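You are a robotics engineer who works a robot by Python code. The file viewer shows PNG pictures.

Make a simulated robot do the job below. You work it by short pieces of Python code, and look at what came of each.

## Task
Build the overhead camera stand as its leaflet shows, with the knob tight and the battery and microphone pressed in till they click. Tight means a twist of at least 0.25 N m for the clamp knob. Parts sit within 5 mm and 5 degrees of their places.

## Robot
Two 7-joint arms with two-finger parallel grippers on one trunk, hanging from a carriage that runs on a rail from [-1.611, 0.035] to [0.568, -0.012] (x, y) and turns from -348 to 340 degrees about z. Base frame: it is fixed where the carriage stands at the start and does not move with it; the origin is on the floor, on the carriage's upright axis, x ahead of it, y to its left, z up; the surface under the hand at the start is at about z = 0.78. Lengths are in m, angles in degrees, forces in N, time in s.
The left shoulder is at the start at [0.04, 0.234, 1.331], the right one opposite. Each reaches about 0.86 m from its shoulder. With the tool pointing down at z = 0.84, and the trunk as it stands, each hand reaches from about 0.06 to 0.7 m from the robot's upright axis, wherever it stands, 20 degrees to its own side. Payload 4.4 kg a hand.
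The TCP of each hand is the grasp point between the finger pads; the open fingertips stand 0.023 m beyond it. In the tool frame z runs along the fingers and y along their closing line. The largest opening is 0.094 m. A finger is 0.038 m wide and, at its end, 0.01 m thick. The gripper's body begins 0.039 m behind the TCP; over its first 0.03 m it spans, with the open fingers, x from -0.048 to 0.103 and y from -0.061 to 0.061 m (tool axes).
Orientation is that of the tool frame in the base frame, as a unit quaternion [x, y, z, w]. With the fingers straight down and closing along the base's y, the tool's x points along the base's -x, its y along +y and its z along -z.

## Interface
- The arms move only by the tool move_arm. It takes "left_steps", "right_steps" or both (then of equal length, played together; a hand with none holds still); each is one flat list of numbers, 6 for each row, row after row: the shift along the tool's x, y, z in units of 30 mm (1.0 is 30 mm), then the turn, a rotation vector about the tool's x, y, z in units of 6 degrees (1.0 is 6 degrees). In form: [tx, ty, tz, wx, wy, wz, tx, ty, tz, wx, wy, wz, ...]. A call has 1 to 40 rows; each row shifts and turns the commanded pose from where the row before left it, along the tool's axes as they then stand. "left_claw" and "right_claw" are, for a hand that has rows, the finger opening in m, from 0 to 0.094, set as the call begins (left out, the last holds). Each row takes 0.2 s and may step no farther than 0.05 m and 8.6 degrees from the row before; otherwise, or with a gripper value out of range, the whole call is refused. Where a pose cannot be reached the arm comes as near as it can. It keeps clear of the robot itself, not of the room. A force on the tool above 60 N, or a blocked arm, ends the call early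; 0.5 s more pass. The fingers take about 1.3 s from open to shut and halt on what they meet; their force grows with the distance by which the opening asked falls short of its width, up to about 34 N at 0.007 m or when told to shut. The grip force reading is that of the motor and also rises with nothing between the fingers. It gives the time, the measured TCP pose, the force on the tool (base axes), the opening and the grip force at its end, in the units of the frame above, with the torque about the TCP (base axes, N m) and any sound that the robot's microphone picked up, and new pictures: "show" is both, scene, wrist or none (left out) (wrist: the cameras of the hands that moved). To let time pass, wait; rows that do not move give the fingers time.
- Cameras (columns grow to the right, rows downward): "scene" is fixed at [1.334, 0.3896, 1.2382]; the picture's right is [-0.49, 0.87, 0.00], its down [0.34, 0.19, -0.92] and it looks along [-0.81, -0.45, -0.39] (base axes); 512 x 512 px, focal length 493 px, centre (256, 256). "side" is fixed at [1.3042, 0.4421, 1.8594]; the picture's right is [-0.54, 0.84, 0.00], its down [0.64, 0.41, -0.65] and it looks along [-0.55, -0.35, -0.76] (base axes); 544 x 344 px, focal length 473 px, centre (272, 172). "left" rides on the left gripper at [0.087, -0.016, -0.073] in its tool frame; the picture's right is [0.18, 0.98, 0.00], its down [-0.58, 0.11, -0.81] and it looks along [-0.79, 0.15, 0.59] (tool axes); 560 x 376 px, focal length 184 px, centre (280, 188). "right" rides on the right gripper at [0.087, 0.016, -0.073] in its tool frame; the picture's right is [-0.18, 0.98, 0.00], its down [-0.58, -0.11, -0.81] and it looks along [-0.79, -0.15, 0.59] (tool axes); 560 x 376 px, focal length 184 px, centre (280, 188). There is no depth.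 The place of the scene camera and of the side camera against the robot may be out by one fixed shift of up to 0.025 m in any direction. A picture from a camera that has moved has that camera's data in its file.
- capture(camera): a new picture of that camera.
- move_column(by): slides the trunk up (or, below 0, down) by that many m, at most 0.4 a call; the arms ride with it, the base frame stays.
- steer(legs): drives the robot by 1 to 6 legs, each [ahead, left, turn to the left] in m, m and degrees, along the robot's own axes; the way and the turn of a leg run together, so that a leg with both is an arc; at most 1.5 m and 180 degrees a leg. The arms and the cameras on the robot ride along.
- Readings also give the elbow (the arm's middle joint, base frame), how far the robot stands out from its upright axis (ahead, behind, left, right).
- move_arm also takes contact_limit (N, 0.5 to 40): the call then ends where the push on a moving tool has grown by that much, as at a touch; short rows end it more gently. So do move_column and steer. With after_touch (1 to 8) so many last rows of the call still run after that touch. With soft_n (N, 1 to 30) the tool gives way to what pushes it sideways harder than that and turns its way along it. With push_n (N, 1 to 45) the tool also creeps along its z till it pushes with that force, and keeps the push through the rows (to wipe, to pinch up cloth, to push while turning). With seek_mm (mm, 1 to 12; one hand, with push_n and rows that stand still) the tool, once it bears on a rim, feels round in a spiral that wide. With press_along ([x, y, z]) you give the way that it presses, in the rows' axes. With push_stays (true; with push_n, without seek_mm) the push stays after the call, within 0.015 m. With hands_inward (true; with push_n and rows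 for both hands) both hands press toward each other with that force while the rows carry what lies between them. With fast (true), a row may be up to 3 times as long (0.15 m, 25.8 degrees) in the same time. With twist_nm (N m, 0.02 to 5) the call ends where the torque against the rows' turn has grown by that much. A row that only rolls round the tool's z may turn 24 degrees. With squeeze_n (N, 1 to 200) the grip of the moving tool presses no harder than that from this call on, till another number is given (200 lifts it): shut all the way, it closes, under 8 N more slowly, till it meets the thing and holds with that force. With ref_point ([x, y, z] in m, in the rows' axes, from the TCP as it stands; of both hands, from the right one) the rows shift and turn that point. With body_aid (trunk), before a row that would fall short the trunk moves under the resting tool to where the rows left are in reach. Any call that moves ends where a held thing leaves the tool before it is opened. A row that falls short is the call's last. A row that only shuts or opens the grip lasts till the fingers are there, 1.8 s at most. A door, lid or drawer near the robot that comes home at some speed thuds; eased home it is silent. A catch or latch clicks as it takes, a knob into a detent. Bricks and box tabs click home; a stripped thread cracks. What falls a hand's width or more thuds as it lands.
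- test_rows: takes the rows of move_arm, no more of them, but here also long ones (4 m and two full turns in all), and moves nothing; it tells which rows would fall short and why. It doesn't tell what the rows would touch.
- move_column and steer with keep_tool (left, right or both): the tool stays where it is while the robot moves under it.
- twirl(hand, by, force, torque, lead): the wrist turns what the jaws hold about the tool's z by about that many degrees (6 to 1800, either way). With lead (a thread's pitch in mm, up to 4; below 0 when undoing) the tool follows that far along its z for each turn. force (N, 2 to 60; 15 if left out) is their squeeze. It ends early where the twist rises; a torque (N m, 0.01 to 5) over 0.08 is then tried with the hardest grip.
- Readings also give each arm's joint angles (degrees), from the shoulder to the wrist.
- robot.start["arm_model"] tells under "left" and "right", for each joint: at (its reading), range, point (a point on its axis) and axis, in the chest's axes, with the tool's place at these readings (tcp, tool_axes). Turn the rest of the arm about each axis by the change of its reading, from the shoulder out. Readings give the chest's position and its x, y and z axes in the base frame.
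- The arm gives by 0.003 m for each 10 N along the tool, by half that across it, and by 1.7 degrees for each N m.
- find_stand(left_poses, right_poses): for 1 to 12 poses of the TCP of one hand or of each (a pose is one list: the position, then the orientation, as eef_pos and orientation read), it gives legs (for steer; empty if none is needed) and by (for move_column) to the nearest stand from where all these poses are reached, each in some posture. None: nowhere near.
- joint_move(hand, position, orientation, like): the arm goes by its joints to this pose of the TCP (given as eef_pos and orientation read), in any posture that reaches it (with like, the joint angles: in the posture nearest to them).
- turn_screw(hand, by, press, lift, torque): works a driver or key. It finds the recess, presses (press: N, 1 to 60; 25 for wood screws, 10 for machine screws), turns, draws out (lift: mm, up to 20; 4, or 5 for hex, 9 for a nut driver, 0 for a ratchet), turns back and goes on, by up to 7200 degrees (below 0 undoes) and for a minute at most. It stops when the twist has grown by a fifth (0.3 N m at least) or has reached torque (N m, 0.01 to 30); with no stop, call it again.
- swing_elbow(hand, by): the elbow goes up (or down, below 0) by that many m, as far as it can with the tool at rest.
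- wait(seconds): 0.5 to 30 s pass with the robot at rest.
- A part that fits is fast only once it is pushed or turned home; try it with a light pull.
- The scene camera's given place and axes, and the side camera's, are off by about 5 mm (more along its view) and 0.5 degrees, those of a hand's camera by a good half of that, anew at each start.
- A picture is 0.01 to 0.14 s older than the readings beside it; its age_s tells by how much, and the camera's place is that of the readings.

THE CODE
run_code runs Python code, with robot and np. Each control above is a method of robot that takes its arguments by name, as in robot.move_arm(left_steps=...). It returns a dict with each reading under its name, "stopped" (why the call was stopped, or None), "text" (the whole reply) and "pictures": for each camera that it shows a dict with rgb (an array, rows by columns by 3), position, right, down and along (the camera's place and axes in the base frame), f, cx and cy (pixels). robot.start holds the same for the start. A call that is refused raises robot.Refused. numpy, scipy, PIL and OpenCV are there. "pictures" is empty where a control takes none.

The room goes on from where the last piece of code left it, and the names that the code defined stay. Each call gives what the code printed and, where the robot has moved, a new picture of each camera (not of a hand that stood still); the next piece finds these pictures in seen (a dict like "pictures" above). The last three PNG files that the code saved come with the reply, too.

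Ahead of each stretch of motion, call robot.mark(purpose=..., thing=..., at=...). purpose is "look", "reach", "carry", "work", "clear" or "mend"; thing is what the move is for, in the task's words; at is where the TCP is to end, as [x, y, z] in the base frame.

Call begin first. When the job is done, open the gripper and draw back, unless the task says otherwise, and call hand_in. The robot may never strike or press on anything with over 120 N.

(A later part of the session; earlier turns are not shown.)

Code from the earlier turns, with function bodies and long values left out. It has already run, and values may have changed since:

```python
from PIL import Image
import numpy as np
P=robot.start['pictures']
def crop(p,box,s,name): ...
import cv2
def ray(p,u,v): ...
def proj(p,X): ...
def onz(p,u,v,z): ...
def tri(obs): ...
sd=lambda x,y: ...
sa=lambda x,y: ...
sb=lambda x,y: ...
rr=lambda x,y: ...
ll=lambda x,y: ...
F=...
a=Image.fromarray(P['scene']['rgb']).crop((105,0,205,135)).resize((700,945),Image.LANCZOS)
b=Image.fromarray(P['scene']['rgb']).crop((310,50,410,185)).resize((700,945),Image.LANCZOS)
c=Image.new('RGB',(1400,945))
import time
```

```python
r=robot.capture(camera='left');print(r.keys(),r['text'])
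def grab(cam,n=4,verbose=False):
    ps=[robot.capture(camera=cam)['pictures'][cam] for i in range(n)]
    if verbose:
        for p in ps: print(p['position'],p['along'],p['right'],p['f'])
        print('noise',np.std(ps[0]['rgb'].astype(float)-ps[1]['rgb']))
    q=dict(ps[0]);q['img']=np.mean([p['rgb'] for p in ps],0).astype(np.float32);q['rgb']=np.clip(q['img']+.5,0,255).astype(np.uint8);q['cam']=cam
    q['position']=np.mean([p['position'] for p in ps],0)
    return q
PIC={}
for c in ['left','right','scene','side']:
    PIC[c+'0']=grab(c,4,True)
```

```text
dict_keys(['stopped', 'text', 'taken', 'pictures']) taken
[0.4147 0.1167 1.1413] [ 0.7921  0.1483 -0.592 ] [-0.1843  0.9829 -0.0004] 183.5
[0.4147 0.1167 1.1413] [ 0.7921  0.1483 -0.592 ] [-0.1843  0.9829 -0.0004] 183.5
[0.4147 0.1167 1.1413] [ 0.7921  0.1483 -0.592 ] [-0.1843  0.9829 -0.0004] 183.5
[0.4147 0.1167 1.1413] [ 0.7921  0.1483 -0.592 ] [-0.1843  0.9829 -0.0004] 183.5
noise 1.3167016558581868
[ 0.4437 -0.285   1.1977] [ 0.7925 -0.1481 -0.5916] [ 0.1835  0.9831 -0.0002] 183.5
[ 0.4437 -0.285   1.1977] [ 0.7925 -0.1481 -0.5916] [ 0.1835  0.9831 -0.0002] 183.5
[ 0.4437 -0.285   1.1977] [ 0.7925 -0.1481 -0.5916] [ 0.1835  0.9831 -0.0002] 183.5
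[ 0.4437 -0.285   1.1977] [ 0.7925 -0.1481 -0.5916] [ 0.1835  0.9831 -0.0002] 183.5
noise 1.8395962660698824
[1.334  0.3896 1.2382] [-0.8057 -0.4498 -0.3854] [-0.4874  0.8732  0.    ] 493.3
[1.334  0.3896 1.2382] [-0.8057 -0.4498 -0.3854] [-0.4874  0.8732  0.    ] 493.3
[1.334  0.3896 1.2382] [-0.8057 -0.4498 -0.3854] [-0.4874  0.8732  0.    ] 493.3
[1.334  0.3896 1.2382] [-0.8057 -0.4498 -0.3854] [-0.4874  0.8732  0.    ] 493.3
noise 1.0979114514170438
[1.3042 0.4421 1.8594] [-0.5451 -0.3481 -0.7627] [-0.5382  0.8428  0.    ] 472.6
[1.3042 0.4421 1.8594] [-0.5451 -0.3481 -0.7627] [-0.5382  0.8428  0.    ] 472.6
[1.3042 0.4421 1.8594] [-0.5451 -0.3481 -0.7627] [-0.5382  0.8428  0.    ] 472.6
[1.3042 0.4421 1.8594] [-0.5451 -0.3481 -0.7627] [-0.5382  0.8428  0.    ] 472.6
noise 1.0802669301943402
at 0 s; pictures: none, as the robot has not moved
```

```python
def zoom(p,box,s,name,gamma=1.0,draw=None,grid=True):
    img=p['img'] if 'img' in p else p['rgb'].astype(np.float32)
    im=(255*(np.clip(img,0,255)/255)**gamma).astype(np.uint8)
    im=np.array(Image.fromarray(im).crop(box).resize((int((box[2]-box[0])*s),int((box[3]-box[1])*s)),Image.BICUBIC))
    if draw:
        for uv,col in draw:
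            uv=(np.atleast_2d(uv)-box[:2])*s-0.5
            if not np.all(np.abs(uv)<2e4): continue
            q=np.round(uv*16).astype(np.int32)
            if len(q)==1: cv2.circle(im,tuple(int(a) for a in q[0]),40,col,1,cv2.LINE_AA,4)
            else: cv2.polylines(im,[q],False,col,1,cv2.LINE_AA,4)
    if name: Image.fromarray(im).save(name)
    return im
zoom(PIC['left0'],(80,100,460,300),4,'a.png',0.55)
zoom(PIC['right0'],(130,100,450,290),4,'b.png',0.55)
```

```text
at 0 s; pictures: a.png, b.png
```

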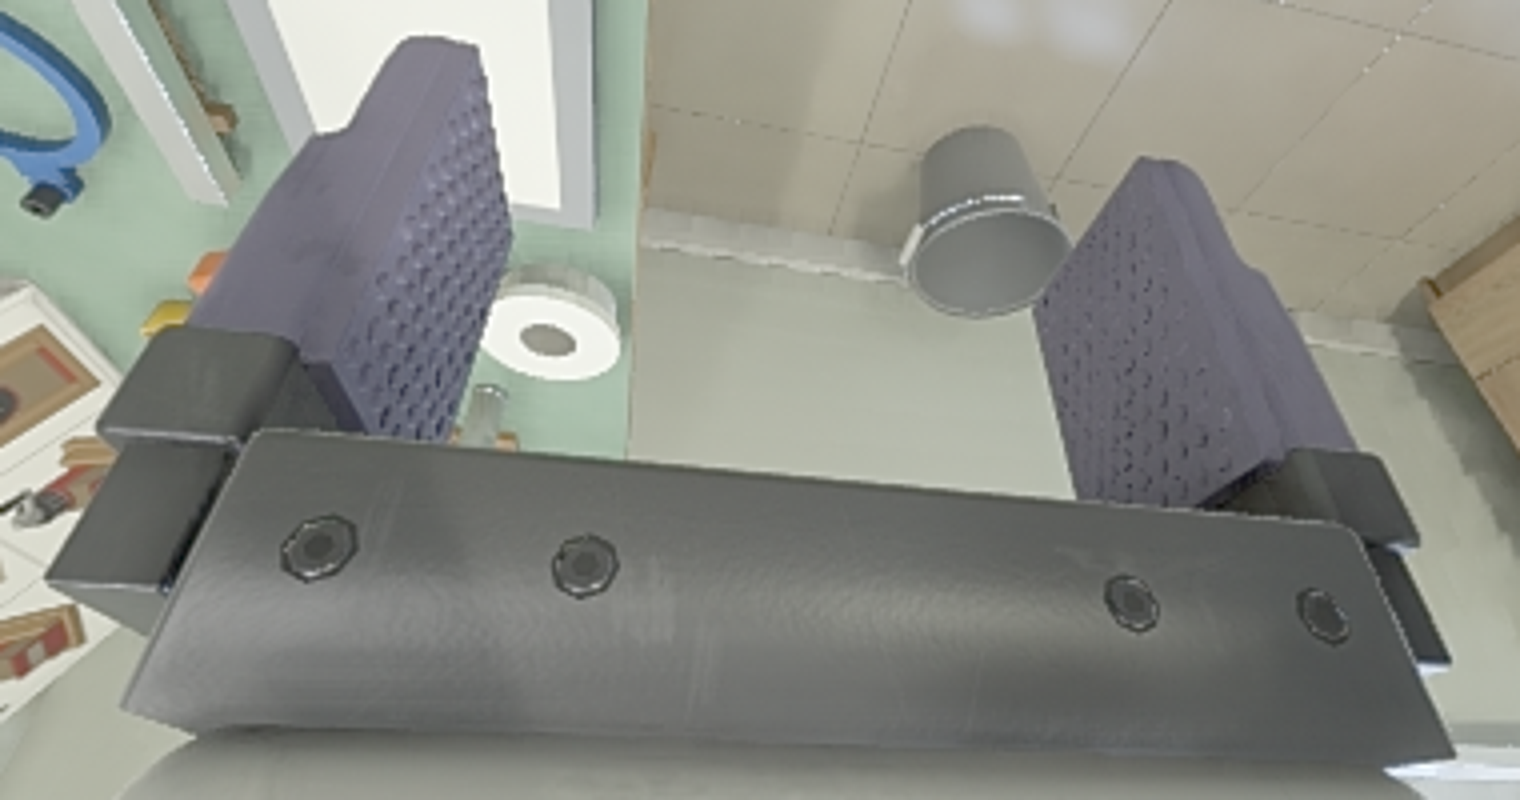

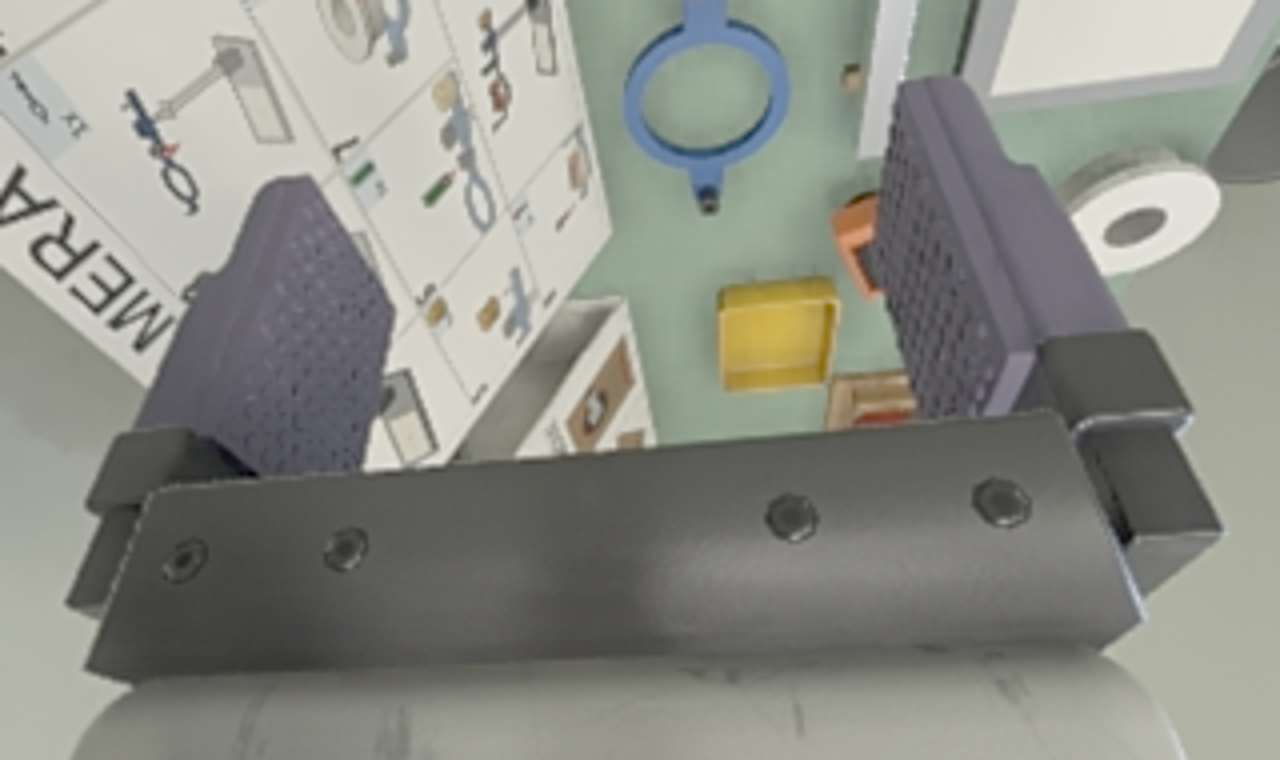

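```python
V={};PRI={}
def par(n,val,sig):
    V[n]=float(val);PRI[n]=(float(val),sig)
def pars(sig,**k):
    for n,v in k.items(): par(n,v,sig)
def rv2R(w):
    return cv2.Rodrigues(np.asarray(w,float))[0]
def Rz(a): c,s=np.cos(a),np.sin(a);return np.array([[c,-s,0],[s,c,0],[0,0,1.]])
def Ry(a): c,s=np.cos(a),np.sin(a);return np.array([[c,0,s],[0,1.,0],[-s,0,c]])
def Rx(a): c,s=np.cos(a),np.sin(a);return np.array([[1.,0,0],[0,c,-s],[0,s,c]])
D=np.pi/180
def par6(n,sp,sr,val=(0,)*6):
    sp=np.broadcast_to(sp,3);sr=np.broadcast_to(sr,3)
    for i in range(6): par(f'{n}{i}',val[i],sp[i] if i<3 else sr[i-3])
def get6(v,n):
    return rv2R([v[n+'3'],v[n+'4'],0])@Rz(v[n+'5']),np.array([v[n+'0'],v[n+'1'],v[n+'2']])
def camR(p):
    M=np.stack([p['right'],p['down'],p['along']],1);u,s,vt=np.linalg.svd(M);return u@vt
Rdown=np.diag([-1.,1,-1])
# nominal mounts
al=np.array([-0.7923,0.1482,0.5918]);al/=np.linalg.norm(al);ri=np.array([al[1],-al[0],0]);ri/=np.linalg.norm(ri)
ML=np.stack([ri,np.cross(al,ri),al],1)
al=al*[1,-1,1];ri=np.array([al[1],-al[0],0]);ri/=np.linalg.norm(ri);MR=np.stack([ri,np.cross(al,ri),al],1)
MOUNT={'left':(ML,np.array([0.087,-0.016,-0.073])),'right':(MR,np.array([0.087,0.016,-0.073]))}
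for c in ['left','right']: par6('c'+c,0.003,0.35*D)
for c in ['scene','side']: par6('c'+c,0.015,0.6*D)
def addpic(pid,p,sp=0.0006,sr=0.06*D):
    PIC[pid]=p
    if p['cam'] in MOUNT:
        M,m=MOUNT[p['cam']];Rt=camR(p)@M.T;p['Rt']=Rt;p['pt']=p['position']-Rt@m
        par6('n'+pid+'_',sp,sr)
for k in list(PIC): addpic(k,PIC[k])
def toolpose(v,pid):
    p=PIC[pid];dR,dt=get6(v,'n'+pid+'_');return dR@p['Rt'],p['pt']+dt
def camtool(v,c):
    M,m=MOUNT[c];dR,dt=get6(v,'c'+c);return dR@M,m+dt
def campose(v,pid):
    p=PIC[pid];c=p['cam']
    if c in MOUNT:
        Rt,pt=toolpose(v,pid);M,m=camtool(v,c);return Rt@M,pt+Rt@m
    dR,dt=get6(v,'c'+c)
    if 'R' not in p: p['R']=camR(p)
    return dR@p['R'],p['position']+dt
def prj(v,pid,X,tool=False):
    p=PIC[pid];R,t=camtool(v,p['cam']) if tool else campose(v,pid)
    q=(np.asarray(X,float)-t)@R
    return q[...,:2]/q[...,2:]*p['f']+[p['cx'],p['cy']]
def cp(pid,tool=False):
    p=PIC[pid];R,t=camtool(V,p['cam']) if tool else campose(V,pid)
    return dict(position=t,right=R[:,0],down=R[:,1],along=R[:,2],f=p['f'],cx=p['cx'],cy=p['cy'])
OBS={}
def obs_pt(key,pid,fn,uv,sig=0.4,tool=False):
    uv=np.array(uv,float)
    OBS[(key,pid)]=lambda v:(prj(v,pid,fn(v),tool)-uv)/sig
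class Tr(dict):
    def __getitem__(s,k): s.used.add(k);return dict.__getitem__(s,k)
COV={}
def solve(iters=6,free=None,keys=None,quiet=False):
    keys=list(OBS) if keys is None else keys
    dep={}
    for k in keys:
        t=Tr(V);t.used=set();OBS[k](t);d=[n for n in t.used if free is None or free(n)]
        if d: dep[k]=d
    names=sorted({n for d in dep.values() for n in d});ix={n:i for i,n in enumerate(names)}
    sg=np.array([PRI[n][1] for n in names]);mu=np.array([PRI[n][0] for n in names])
    for it in range(iters):
        x=np.array([V[n] for n in names])
        H=np.eye(len(names));g=(x-mu)/sg;tot=0;cnt=0
        for k,d in dep.items():
            f=OBS[k];r=np.ravel(f(V));J=np.zeros((len(r),len(d)))
            for j,n in enumerate(d):
                o=V[n];V[n]=o+1e-6;J[:,j]=(np.ravel(f(V))-r)/1e-6*PRI[n][1];V[n]=o
            w=1/np.maximum(1,np.abs(r)/1.5)
            ii=[ix[n] for n in d];H[np.ix_(ii,ii)]+=J.T@(J*w[:,None]);g[ii]+=J.T@(w*r);tot+=np.sum(w*r*r);cnt+=len(r)
        dx=-np.linalg.solve(H,g)
        for n,a in zip(names,dx*sg): V[n]+=a
        if np.abs(dx*sg).max()<2e-5: break
    for n,a in zip(names,np.sqrt(np.diag(np.linalg.inv(H)))*sg): COV[n]=a
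    if not quiet: print('rms',round(np.sqrt(tot/cnt),2),'n',cnt,'its',it+1)
def show6(*ns):
    for n in ns: print(n,'mm',np.round([V[n+str(i)]*1e3 for i in range(3)],1),'deg',np.round([V[n+str(i)]/D for i in range(3,6)],2),'+-',np.round([COV.get(n+str(i),np.nan)*(1e3 if i<3 else 1/D) for i in range(6)],2))
def show(*ns): print({n:(round(V[n]*1e3,1),round(COV.get(n,np.nan)*1e3,1)) for n in ns}.__repr__().replace('np.float64',''))
def worst(n=8):
    L=sorted([(float(np.sqrt(np.mean(f(V)**2))),k) for k,f in OBS.items()],reverse=True);print([(round(a,1),k) for a,k in L[:n]])
# gripper features
pars(0.01,gsx=0.027,gsz=-0.047,gsy1=0.045,gsy2=0.024,grx=0.027,gry=0.052,grz=-0.06,glx=0.02,gly=0.062,glz=-0.05)
pars(0.0005,gfx=0.0185,gfz=0.023);pars(0.0003,gfy=0.047)
GF={'s1':lambda v:[v['gsx'],-v['gsy1'],v['gsz']],'s2':lambda v:[v['gsx'],-v['gsy2'],v['gsz']],'s3':lambda v:[v['gsx'],v['gsy2'],v['gsz']],'s4':lambda v:[v['gsx'],v['gsy1'],v['gsz']],
'f-n':lambda v:[v['gfx'],-v['gfy'],v['gfz']],'f-f':lambda v:[-v['gfx'],-v['gfy'],v['gfz']],'f+n':lambda v:[v['gfx'],v['gfy'],v['gfz']],'f+f':lambda v:[-v['gfx'],v['gfy'],v['gfz']],
'r-':lambda v:[v['grx'],-v['gry'],v['grz']],'r+':lambda v:[v['grx'],v['gry'],v['grz']]}
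gl=[(319,548),(585,566),(1132,603),(1324,616),(477,47),(513,240),(1141,157),(1033,302),(120,707),(1455,757)]
gr=[(185,560),(346,549),(792,517),(1002,502),(310,176),(396,310),(900,85),(872,252),(85,668),(1145,618)]
for (k,f),a,b in zip(GF.items(),gl,gr):
    s=0.3 if k[0]=='s' else 0.7
    obs_pt('g'+k,'left0',f,(80+a[0]/4,100+a[1]/4),s,True);obs_pt('g'+k,'right0',f,(130+b[0]/4,100+b[1]/4),s,True)
# base: frame at socket centre, on base top
par6('B',0.02,[1e-5,1e-5,0.1],(0.535,-0.034,0.797,0,0,-0.02))
pars(0.01,so=0.019,sh=0.06,si=0.009,px=0.15,pa=0.07,pb=0.065,bx0=-0.035,bx1=0.235,by=0.085,bt=0.016);pars(0.0005,pz=0.0005)
def ob(n,f): 
    def g(v):
        R,t=get6(v,n);return np.asarray(f(v),float)@R.T+t
    return g
MF={'pA':lambda v:[v['px']-v['pa'],-v['pb'],v['pz']],'pB':lambda v:[v['px']-v['pa'],v['pb'],v['pz']],'pC':lambda v:[v['px']+v['pa'],v['pb'],v['pz']],'pD':lambda v:[v['px']+v['pa'],-v['pb'],v['pz']],'cross':lambda v:[v['px'],0,v['pz']],
's--':lambda v:[-v['so'],-v['so'],v['sh']],'s-+':lambda v:[-v['so'],v['so'],v['sh']],'s++':lambda v:[v['so'],v['so'],v['sh']],'s+-':lambda v:[v['so'],-v['so'],v['sh']],
'b-+':lambda v:[v['bx0'],v['by'],0],'b+-':lambda v:[v['bx1'],-v['by'],0],'b++':lambda v:[v['bx1'],v['by'],0]}
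def freept(k,X):
    for i in range(3): par(f'P{k}{i}',X[i],0.05)
    return lambda v:np.array([v[f'P{k}0'],v[f'P{k}1'],v[f'P{k}2']])
def PT(k): return np.array([V[f'P{k}{i}'] for i in range(3)])
for k,l in F.items():
    f=ob('B',MF[k]) if k in MF else freept(k,tri([(P[c],uv) for c,uv in l])[0])
    for c,uv in l: obs_pt(k,c+'0',f,uv,0.3 if k in MF else 0.5)
for k,f,l in [('sb--',lambda v:[-v['so'],-v['so'],0],[ll(745,82)]),('sb-+',lambda v:[-v['so'],v['so'],0],[ll(892,121),sb(742,481)]),('sb++',lambda v:[v['so'],v['so'],0],[ll(920,272),sb(680,531),sd(846,457)]),('sb+-',lambda v:[v['so'],-v['so'],0],[rr(904,61),sb(561,502),sd(786,424)])]:
    for c,uv in l: obs_pt(k,c+'0',ob('B',f),uv,0.3)
solve(15);worst();show6('cleft','cright','cscene','cside','B');show('so','sh','px','pa','pb','bx0','bx1','by','gsx','gsz','gsy1','gsy2','grx','gry','grz','gfx','gfy','gfz')
for k in F:
    if k not in MF: print(k,PT(k))
```

```text
rms 0.67 n 204 its 6
[(2.6, ('b-+', 'scene0')), (2.0, ('s--', 'side0')), (2.0, ('b+-', 'side0')), (1.9, ('sb++', 'side0')), (1.9, ('b++', 'left0')), (1.4, ('s-+', 'side0')), (1.4, ('s++', 'scene0')), (1.4, ('s++', 'side0'))]
cleft mm [-7.6  0.3  7.8] deg [ 0.15 -0.6  -0.12] +- [0.57 0.28 0.75 0.07 0.14 0.12]
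cright mm [ 2.4  0.1 -0.9] deg [ 0.21 -0.02  0.16] +- [0.63 0.3  0.79 0.08 0.15 0.11]
cscene mm [-3.1  8.5  1.9] deg [ 0.04 -0.08  0.14] +- [3.82 3.08 3.53 0.2  0.17 0.16]
cside mm [-2.8 -2.4  7.6] deg [ 0.38 -0.52 -0.36] +- [6.27 5.38 5.72 0.26 0.26 0.15]
B mm [539.7 -29.  798.4] deg [-0.    0.   -1.38] +- [1.01 0.63 1.52 0.   0.   0.12]
{'so': ((18.6), (0.1)), 'sh': ((59.4), (0.4)), 'px': ((149.4), (0.6)), 'pa': ((68.6), (0.3)), 'pb': ((64.3), (0.2)), 'bx0': ((-34.0), (0.4)), 'bx1': ((233.1), (1.0)), 'by': ((83.5), (0.4)), 'gsx': ((26.1), (0.7)), 'gsz': ((-47.1), (0.7)), 'gsy1': ((38.8), (0.5)), 'gsy2': ((21.3), (0.3)), 'grx': ((25.6), (0.8)), 'gry': ((46.2), (0.6)), 'grz': ((-57.1), (0.7)), 'gfx': ((18.0), (0.2)), 'gfy': ((47.3), (0.3)), 'gfz': ((22.8), (0.5))}
colend- [ 0.7795 -0.1787  0.8115]
colend+ [ 0.7805 -0.1599  0.812 ]
hub [ 0.5852 -0.2635  0.8098]
pin [ 0.5263 -0.2602  0.8186]
jack [ 0.8078 -0.2777  0.8081]
ring [0.8719 0.0164 0.8194]
cw [ 0.4438 -0.044   0.8068]
knob [0.4296 0.0397 0.7999]
bat [0.3756 0.0412 0.8395]
michead [ 0.4464 -0.2942  0.7935]
mictip [ 0.4626 -0.2419  0.7841]
holder [ 0.4221 -0.1993  0.7996]
stud [ 0.4982 -0.1609  0.8019]
at 0 s; pictures: none, as the robot has not moved
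```

```python
from scipy.ndimage import map_coordinates
def E(s):
    c=compile(s,'e','eval')
    return lambda v:np.array(eval(c,{'np':np},v),float)
def Box(n,lo,hi,solid=True,edges=True): return dict(n=n,t='box',lo=E(lo),hi=E(hi),solid=solid,edges=edges)
def Rect(n,lo,hi): return dict(n=n,t='rect',lo=E(lo),hi=E(hi),solid=False,edges=True)
def Cyl(n,s,ri=None,edges=True): return dict(n=n,t='cyl',p=E(s),ri=E(ri) if ri else None,solid=True,edges=edges)  # cx,cy,r,z0,z1
pars(0.005,cw=0.009,zc0=0.24,zc1=0.245,cc=0.018,ct=0.0075,zt=0.272,zs=0.286,rs=0.003)
pars(0.005,ah=0.018,ahz=0.03,ai=0.008,aw=0.0105,at=0.012,ax0=-0.082,apx=-0.06,apr=0.003,apz=0.039,abx=0.058,aba=0.012,abb=0.018,abz=0.026,abia=0.009,abib=0.015,arx=0.15,aro=0.053,ari=0.042,ajx=0.222,ajr=0.0065,ajz=0.027,ajb=0.0095,aji=0.003)
MODEL={'base':[Box('plate','bx0,-by,-bt','bx1,by,0'),Box('sock','-so,-so,0','so,so,sh'),Rect('hole','-si,-si,sh','si,si,sh'),Rect('paper','px-pa,-pb,pz','px+pa,pb,pz')],
'col':[Box('shaft','-cw,-cw,0','cw,cw,zc0'),Box('collar','-cc,-cc,zc0','cc,cc,zc1'),Box('tenon','-ct,-ct,zc1','ct,ct,zt'),Cyl('stud','0,0,rs,zt,zs')],
'arm':[Box('hub','-ah,-ah,0','ah,ah,ahz'),Rect('hole','-ai,-ai,ahz','ai,ai,ahz'),Box('tail','ax0,-aw,0','-ah,aw,at'),Box('bar','ah,-aw,0','arx-aro,aw,at'),Cyl('pin','apx,0,apr,at,apz'),Box('bay','abx-aba,-abb,0','abx+aba,abb,abz'),Rect('bayin','abx-abia,-abib,abz','abx+abia,abib,abz'),Cyl('ring','arx,0,aro,0,at','ari'),Cyl('jb','ajx,0,ajb,0,at'),Cyl('jack','ajx,0,ajr,at,ajz','aji')]}
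par6('C',0.02,[0.02,0.02,0.1],(0.780,-0.1693,0.803,0,0,-0.028))
par6('A',0.02,[1e-5,1e-5,0.1],(0.5852,-0.2635,0.781,0,0,-0.064))
def fr6(n,pre=np.eye(3)):
    def f(v):
        R,t=get6(v,n);return R@pre,t
    return f
W={'base':fr6('B'),'col':fr6('C',Ry(-np.pi/2)),'arm':fr6('A')}
for k in PIC: PIC[k]['W']=dict(W);PIC[k]['open']=0.094
def inside(pr,q,eps=0.0004):
    if pr['t']=='box': return np.all((q>pr['lo'](V)+eps)&(q<pr['hi'](V)-eps),-1)
    cx,cy,r,z0,z1=pr['p'](V);d=np.hypot(q[...,0]-cx,q[...,1]-cy);m=(d<r-eps)&(q[...,2]>z0+eps)&(q[...,2]<z1-eps)
    return m&(d>pr['ri'](V)+eps) if pr['ri'] else m
def gripboxes(w):
    h=w/2
    return [([-.021,h-.002,-.04],[.021,h+.013,.025]),([-.021,-h-.013,-.04],[.021,-h+.002,.025]),([-.021,h,-.05],[.021,h+.018,.003]),([-.021,-h-.018,-.05],[.021,-h,.003]),([-.048,-.05,-.1],[.029,.05,-.038])]
SS=np.concatenate([np.arange(0.0007,0.02,0.0007),np.arange(0.02,0.3,0.003)])
def visible(pid,X):
    R,t=campose(V,pid);d=t-X;L=np.linalg.norm(d,axis=1,keepdims=True);d=d/L
    Q=X[:,None]+d[:,None]*np.minimum(SS[None,:],L)[...,None];ok=((X-t)@R[:,2])>0.02
    for on,fr in PIC[pid]['W'].items():
        Ro,to=fr(V);q=(Q-to)@Ro
        for pr in MODEL[on]:
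            if pr['solid']: ok&=~inside(pr,q).any(1)
    if PIC[pid]['cam'] in MOUNT:
        Rt,pt=toolpose(V,pid);Q=t-d[:,None]*np.minimum(np.arange(0.03,0.2,0.001)[None,:],L-0.003)[...,None];q=(Q-pt)@Rt
        for lo,hi in gripboxes(PIC[pid]['open']): ok&=~np.all((q>lo)&(q<hi),-1).any(1)
    uv=prj(V,pid,X);h,w=PIC[pid]['rgb'].shape[:2]
    return ok&(uv[:,0]>3)&(uv[:,0]<w-3)&(uv[:,1]>3)&(uv[:,1]<h-3)
def curves(pr,camloc):
    out=[]
    if pr['t'] in('box','rect'):
        for ax in range(3):
            for i in (0,1):
                for j in (0,1):
                    a=np.zeros(3);a[(ax+1)%3]=i;a[(ax+2)%3]=j;e=np.eye(3)[ax]
                    if pr['t']=='rect' and (ax==2 or a[2]==1): continue
                    def f(v,s,a=a,e=e):
                        lo=pr['lo'](v);return lo+(pr['hi'](v)-lo)*(a+s[:,None]*e)
                    out.append((f"{pr['n']}{'xyz'[ax]}{i}{j}",f))
    else:
        for inner in ([0,1] if pr['ri'] else [0]):
            for k in (0,1):
                def f(v,s,k=k,inner=inner):
                    p=pr['p'](v);r=pr['ri'](v) if inner else p[2]
                    return np.stack([p[0]+r*np.cos(2*np.pi*s),p[1]+r*np.sin(2*np.pi*s),p[3+k]+0*s],1)
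                out.append((f"{pr['n']}{'oi'[inner]}{k}",f))
        p=pr['p'](V);dd=camloc[:2]-p[:2];L=np.linalg.norm(dd)
        if L>p[2]*1.2:
            for sg in(-1,1):
                an=np.arctan2(dd[1],dd[0])+sg*np.arccos(p[2]/L)
                def f(v,s,an=an):
                    p=pr['p'](v);return np.stack([p[0]+p[2]*np.cos(an)+0*s,p[1]+p[2]*np.sin(an)+0*s,p[3]+(p[4]-p[3])*s],1)
                out.append((f"{pr['n']}s{sg}",f))
    return out
def samples(pid,on,step=2.5,margin=1.5):
    fr=PIC[pid]['W'][on];Ro,to=fr(V);Rc,tc=campose(V,pid);cl=(tc-to)@Ro
    for pr in MODEL[on]:
        if not pr['edges']: continue
        for nm,f in curves(pr,cl):
            s=np.linspace(0,1,200);X=f(V,s)@Ro.T+to;uv=np.clip(prj(V,pid,X),-50,650);fr_ok=(X-tc)@Rc[:,2]>0.02
            L=np.concatenate([[0],np.cumsum(np.linalg.norm(np.diff(uv,axis=0),axis=1)*(fr_ok[1:]&fr_ok[:-1])+1e-9)])
            if L[-1]<2*margin+0.5: continue
            s=np.interp(np.linspace(margin,L[-1]-margin,max(2,int(L[-1]/step))),L,s)
            s=s[visible(pid,f(V,s)@Ro.T+to)]
            if len(s): yield nm,f,s,fr
def overlay(pid,box,sc,name,objs=None,gamma=0.7,extra=None):
    im=zoom(PIC[pid],box,sc,None,gamma,extra)
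    for on in (PIC[pid]['W'] if objs is None else objs):
        for nm,f,s,fr in samples(pid,on,max(0.8,6/sc),0.1):
            R,t=fr(V);uv=(prj(V,pid,f(V,s)@R.T+t)-box[:2])*sc-0.5
            for u in uv: cv2.circle(im,(int(u[0]*16),int(u[1]*16)),16,(255,0,0),-1,cv2.LINE_AA,4)
    if name: Image.fromarray(im).save(name)
    return im
def measure(pid,on,rad=2.0,thr=8,sig=0.35,skip=(),only=None):
    for k in [k for k in OBS if k[1]==pid and k[0].startswith('e:'+on+':')]: del OBS[k]
    img=PIC[pid]['img'];n_=0
    for nm,f,s,fr in samples(pid,on):
        if any(nm.startswith(a) for a in skip) or (only and not any(nm.startswith(a) for a in only)): continue
        R,t=fr(V);uv=prj(V,pid,f(V,s)@R.T+t);tg=prj(V,pid,f(V,s+1e-4)@R.T+t)-uv;tg/=np.linalg.norm(tg,axis=1,keepdims=True);nr=tg[:,::-1]*[1,-1]
        o=np.arange(-rad-1,rad+1.01,0.25);tt=np.array([-1,0,1.])
        Q=uv[:,None,None]+nr[:,None,None]*o[None,:,None,None]+tg[:,None,None]*tt[None,None,:,None]-0.5
        pr_=cv2.remap(img,Q[...,0].reshape(len(s),-1).astype(np.float32),Q[...,1].reshape(len(s),-1).astype(np.float32),cv2.INTER_CUBIC,borderMode=cv2.BORDER_REPLICATE).reshape(len(s),len(o),3,3).mean(2)
        g=np.linalg.norm(pr_[:,4:]-pr_[:,:-4],axis=2);oo=o[2:-2]
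        keep=[];off=[]
        for i in range(len(s)):
            gi=g[i];lm=np.where((gi[2:-2]>=gi[1:-3])&(gi[2:-2]>=gi[3:-1])&(gi[2:-2]>thr))[0]+2
            if not len(lm): continue
            j=lm[np.argmax(gi[lm]*np.exp(-(oo[lm]/rad)**2))]
            if gi[j]<0.4*gi.max(): continue
            den=gi[j-2]-2*gi[j]+gi[j+2]
            if den>=0: continue
            keep.append(i);off.append(oo[j]+np.clip(0.5*0.5*(gi[j-2]-gi[j+2])/den,-.5,.5))
        if len(keep)<2: continue
        ss=s[keep];n2=nr[keep];m=uv[keep]+n2*np.array(off)[:,None];sg=sig*max(1,np.sqrt(len(ss)/12));n_+=len(ss)
        def res(v,f=f,ss=ss,n2=n2,m=m,fr=fr,sg=sg):
            R,t=fr(v);return np.sum((prj(v,pid,f(v,ss)@R.T+t)-m)*n2,1)/sg
        OBS[('e:'+on+':'+nm,pid)]=res
    return n_
overlay('left0',(0,0,260,210),5,'a.png');overlay('right0',(260,0,520,200),5,'b.png');overlay('scene0',(55,235,325,375),5.5,'c.png');
```

```text
at 0 s; pictures: a.png, b.png, c.png
```

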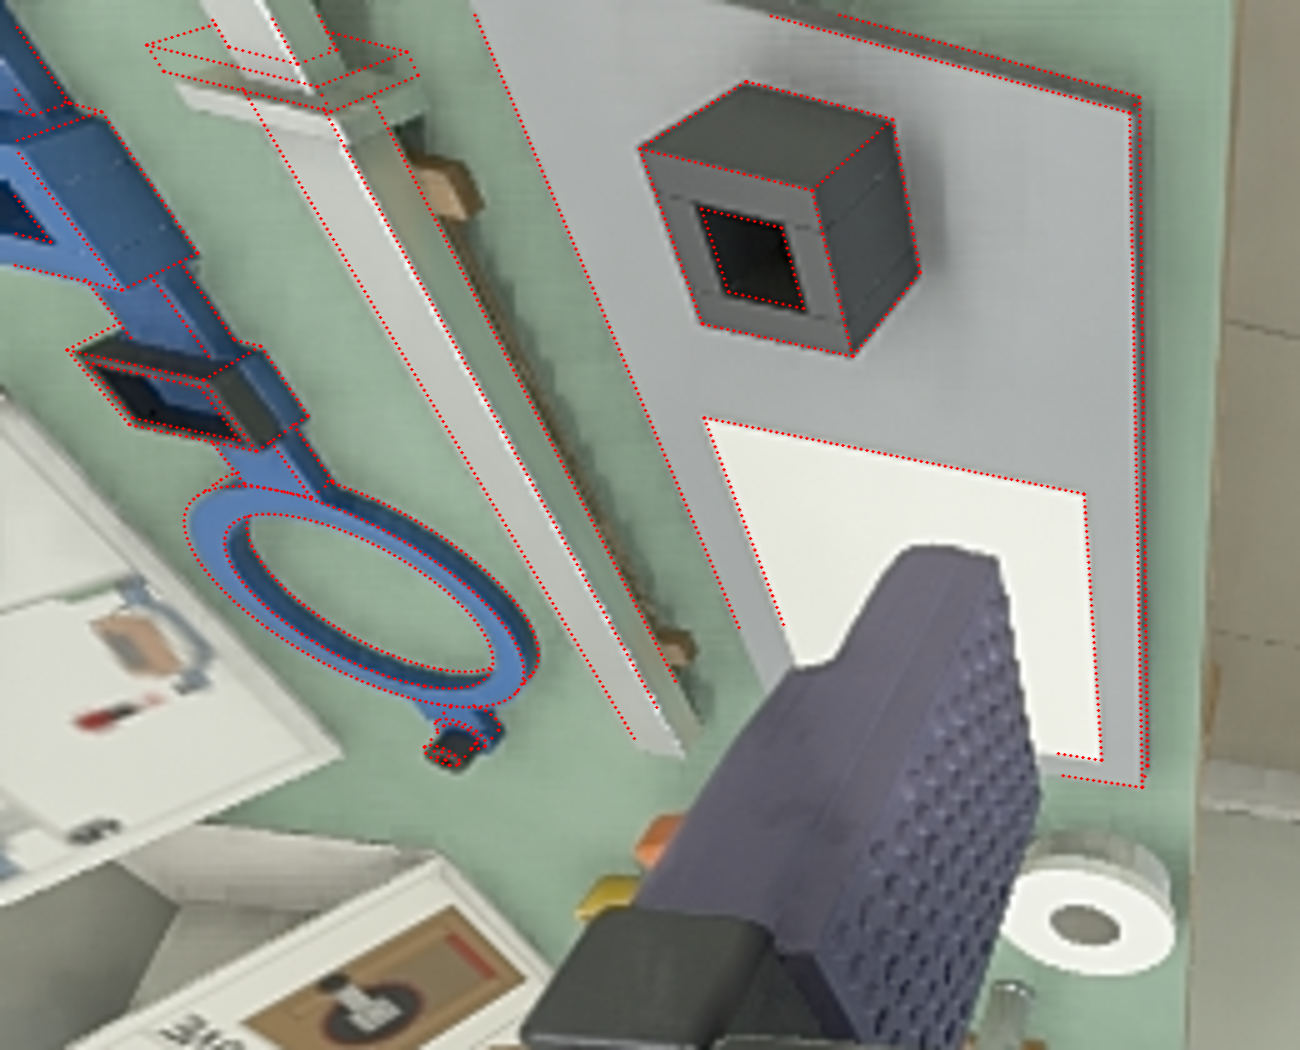

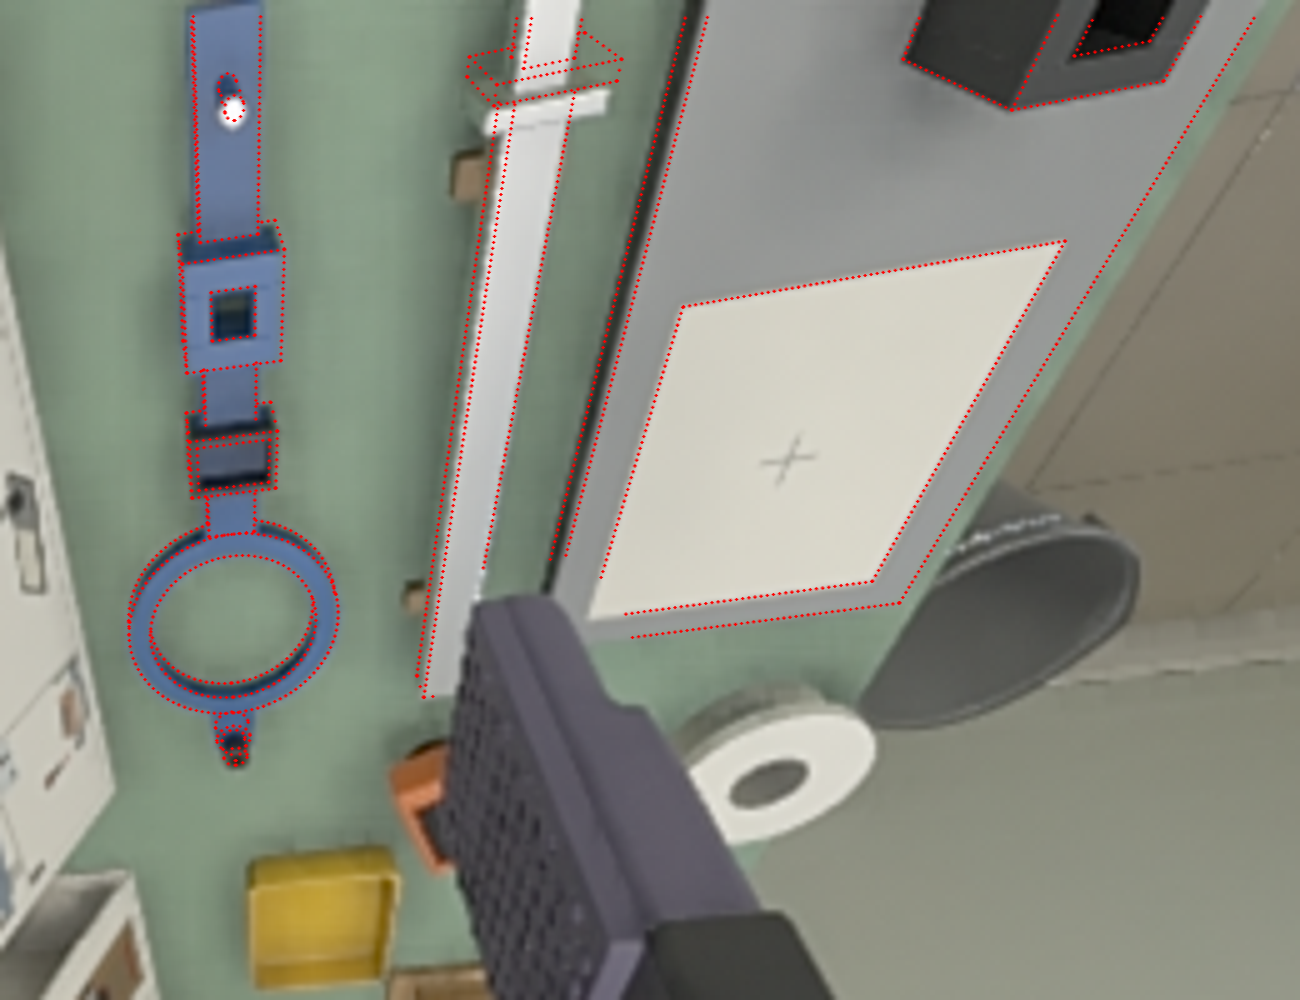

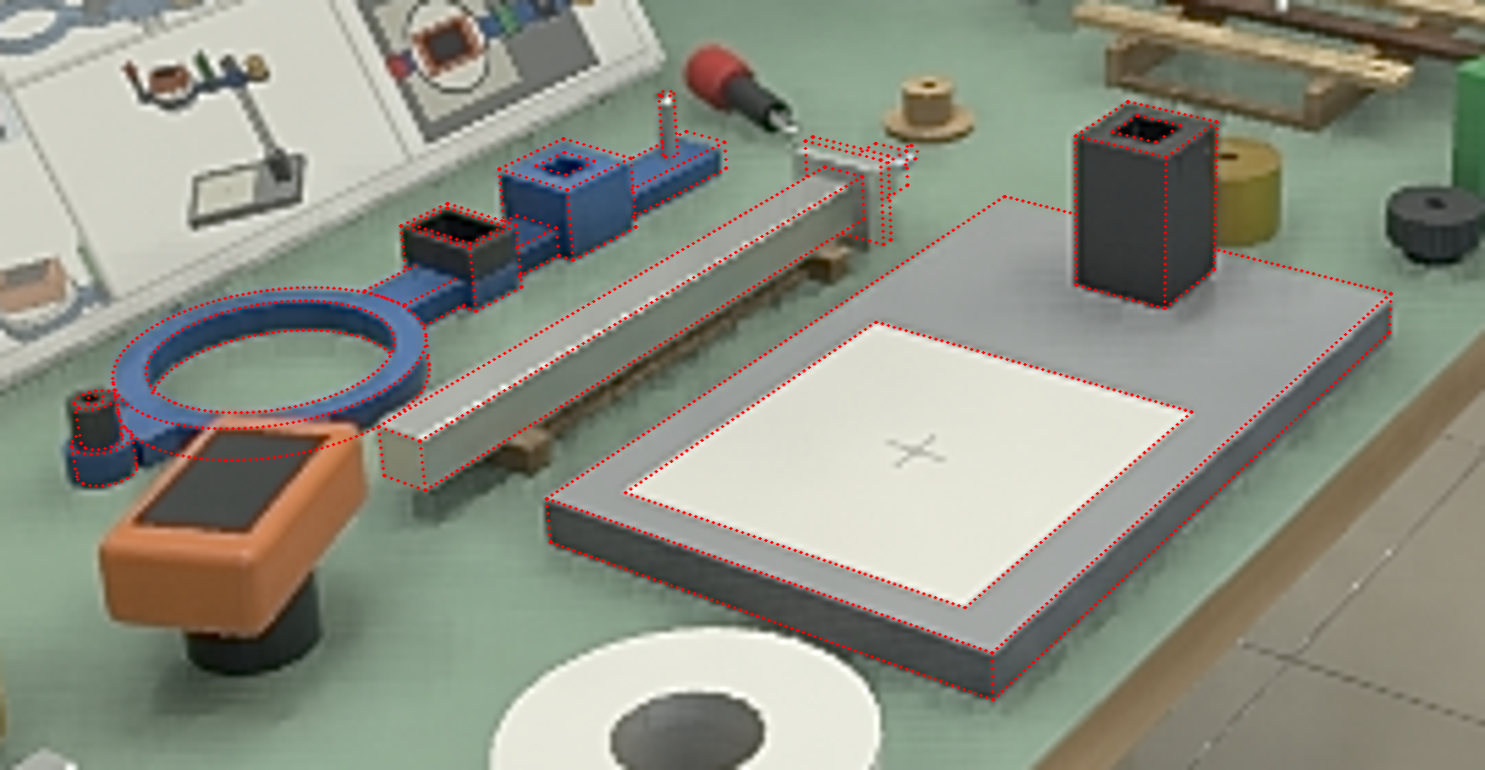

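```python
pars(0.005,zc0=0.2315,zc1=0.2365,cc=0.017,zt=0.264,zs=0.283,ah=0.017,aba=0.011,abb=0.017,ax0=-0.08)
par('tz',0.782,0.005)
pars(0.005,lro=0.050,lri=0.0195,lrb=0.041,lz0=0.029,lz1=0.037,wr=0.02,wh=0.025,wi=0.0035,kr=0.017,kb=0.009,kz0=0.005,kz1=0.018,ki=0.003,
 ta=0.008,tb=0.014,th=0.057,tf=0.008,ma=0.04,mb=0.022,mz0=0.03,mz1=0.052,mr=0.018,msa=0.028,msb=0.016,msx=0,
 hr=0.016,hz0=0.004,hr1=0.009,hz1=0.018,hi=0.003,
 ur0=0.003,uz0=0.014,ur1=0.007,uz1=0.045,ur2=0.011,uz2=0.068)
MODEL.update({'light':[Cyl('fl','0,0,lro,lz0,lz1','lri'),Cyl('body','0,0,lrb,0,lz0','lri')],
'cwt':[Cyl('w','0,0,wr,0,wh','wi')],'knob':[Cyl('k','0,0,kr,kz0,kz1','ki'),Cyl('b','0,0,kb,0,kz0')],
'bat':[Box('t','-ta,-tb,0','ta,tb,th')],
'cam':[Box('body','-ma,-mb,mz0','ma,mb,mz1'),Cyl('lens','0,0,mr,0,mz0'),Rect('scr','msx-msa,-msb,mz1','msx+msa,msb,mz1')],
'hold':[Cyl('f','0,0,hr,0,hz0'),Cyl('u','0,0,hr1,hz0,hz1','hi')],
'mic':[Cyl('plug','0,0,ur0,0,uz0'),Cyl('body','0,0,ur1,uz0,uz1'),Cyl('head','0,0,ur2,uz1,uz2')]})
def ontable(n,x,y,a=0):
    par(n+'x',x,0.01);par(n+'y',y,0.01);par(n+'a',a,0.2)
    return lambda v:(Rz(v[n+'a']),np.array([v[n+'x'],v[n+'y'],v['tz']]))
c4=[tri([(cp(c+'0'),uv) for c,uv in l])[0] for l in ([sd(193,654),sa(315,653)],[sd(259,662),sa(457,659)],[sd(210,768),sa(355,780)],[sd(145,757),sa(205,773)])]
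print(np.array(c4));cm=np.mean(c4,0);dd=c4[2]+c4[3]-c4[0]-c4[1];print(cm,np.arctan2(dd[1],dd[0])/D)
b4=[onz(cp('side0'),*sd(*u)[1],0.8395) for u in [(1099,211),(1143,191),(1165,206),(1120,229)]];print(np.array(b4));bd=b4[0]+b4[3]-b4[1]-b4[2];print(np.arctan2(bd[1],bd[0])/D)
W.update(light=ontable('L',0.8719,0.0164),cwt=ontable('Wt',0.4438,-0.044),knob=ontable('K',0.4296,0.0397),bat=ontable('T',0.3756,0.0412,np.arctan2(bd[1],bd[0])+np.pi/2),cam=ontable('M',cm[0],cm[1],np.arctan2(dd[1],dd[0])),hold=ontable('H',0.4221,-0.1993))
md=PT('michead')-PT('mictip');pars(0.01,Ux=0.4626,Uy=-0.2419,Uz=0.785);pars(0.2,Ua=np.arctan2(md[1],md[0]),Ue=0.16)
W['mic']=lambda v:(Rz(v['Ua'])@Ry(np.pi/2-v['Ue']),np.array([v['Ux'],v['Uy'],v['Uz']]))
for k in PIC: PIC[k]['W']=dict(W)
OBS[('tz','')]=lambda v:np.array([v['B2']-v['bt']-v['tz'],v['A2']-v['tz']])/0.0002
for c in('left','right'):
    for i in (0,2): PRI[f'c{c}{i}']=(0,0.007)
for k in [k for k in OBS if k[0] in F or k[0].startswith('sb')]: del OBS[k]
t0=time.time()
for rad in (2,1.5):
    for pid in PIC:
        for on in ('base','col','arm'): measure(pid,on,rad)
    solve(4)
print(time.time()-t0)
worst();show6('cleft','cright','cscene','cside','B','C','A');show('so','sh','si','px','bt','tz','cw','zc0','zc1','cc','ct','zt','zs','rs');show('ah','ahz','ai','aw','at','ax0','apx','apr','apz','abx','aba','abb','abz','abia','abib','arx','aro','ari','ajx','ajr','ajz','ajb','aji')
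overlay('scene0',(170,225,350,305),8,'a.png');overlay('side0',(135,100,345,290),6.5,'b.png');overlay('scene0',(55,295,235,420),7,'c.png');
```

```text
[[ 0.8363 -0.1832  0.8372]
 [ 0.8222 -0.1547  0.8364]
 [ 0.876  -0.135   0.8377]
 [ 0.8884 -0.1643  0.8376]]
[ 0.8557 -0.1593  0.8372] 19.963632564121166
[[0.3836 0.0274 0.8395]
 [0.3594 0.0395 0.8395]
 [0.3628 0.0539 0.8395]
 [0.389  0.0423 0.8395]]
-25.114351058297448
rms 0.83 n 3336 its 4
rms 0.67 n 3382 its 4
5.079379558563232
[(4.2, ('e:col:shaftz00', 'right0')), (4.0, ('e:col:tenony01', 'right0')), (3.9, ('e:col:collary11', 'side0')), (3.8, ('e:col:collarx11', 'scene0')), (3.3, ('e:base:platez01', 'left0')), (3.0, ('e:arm:jbo0', 'right0')), (3.0, ('e:col:collary11', 'scene0')), (2.9, ('e:arm:jbo1', 'right0'))]
cleft mm [-8.2  0.3  7.9] deg [ 0.12 -0.28 -0.12] +- [0.56 0.23 0.78 0.05 0.07 0.09]
cright mm [ 1.8  0.2 -0.6] deg [0.33 0.1  0.16] +- [0.62 0.26 0.82 0.06 0.09 0.09]
cscene mm [ 0.5  6.3 -5.3] deg [0.07 0.4  0.07] +- [2.59 1.75 1.24 0.05 0.04 0.09]
cside mm [ 7.5  0.2 -5.2] deg [ 0.08  0.08 -0.43] +- [3.36 2.47 2.65 0.09 0.1  0.1 ]
B mm [539.5 -30.1 796. ] deg [-0.    0.   -1.42] +- [0.82 0.48 1.28 0.   0.   0.09]
C mm [ 781.4 -168.9  801.7] deg [-0.45 -0.39 -0.98] +- [1.29 0.69 1.3  0.28 0.07 0.1 ]
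A mm [ 585.7 -264.2  779.4] deg [ 0.   -0.   -3.59] +- [0.94 0.64 1.32 0.   0.   0.09]
{'so': ((19.0), (0.1)), 'sh': ((60.3), (0.2)), 'si': ((10.2), (0.1)), 'px': ((149.6), (0.4)), 'bt': ((16.5), (0.2)), 'tz': ((779.5), (1.3)), 'cw': ((9.6), (0.1)), 'zc0': ((234.5), (0.7)), 'zc1': ((239.8), (0.7)), 'cc': ((17.5), (0.1)), 'ct': ((7.7), (0.1)), 'zt': ((269.3), (1.0)), 'zs': ((283.0), (5.0)), 'rs': ((0.7), (0.8))}
{'ah': ((17.8), (0.1)), 'ahz': ((29.2), (0.1)), 'ai': ((8.0), (0.1)), 'aw': ((11.6), (0.1)), 'at': ((11.0), (0.1)), 'ax0': ((-79.3), (0.6)), 'apx': ((-59.6), (0.3)), 'apr': ((3.2), (0.1)), 'apz': ((38.9), (0.6)), 'abx': ((57.4), (0.2)), 'aba': ((11.7), (0.1)), 'abb': ((17.9), (0.1)), 'abz': ((25.4), (0.1)), 'abia': ((11.3), (0.1)), 'abib': ((16.3), (0.2)), 'arx': ((149.6), (0.4)), 'aro': ((52.8), (0.1)), 'ari': ((42.2), (0.1)), 'ajx': ((223.5), (0.6)), 'ajr': ((7.6), (0.1)), 'ajz': ((26.7), (0.2)), 'ajb': ((10.5), (0.1)), 'aji': ((6.9), (0.2))}
at 0 s; pictures: a.png, b.png, c.png
```

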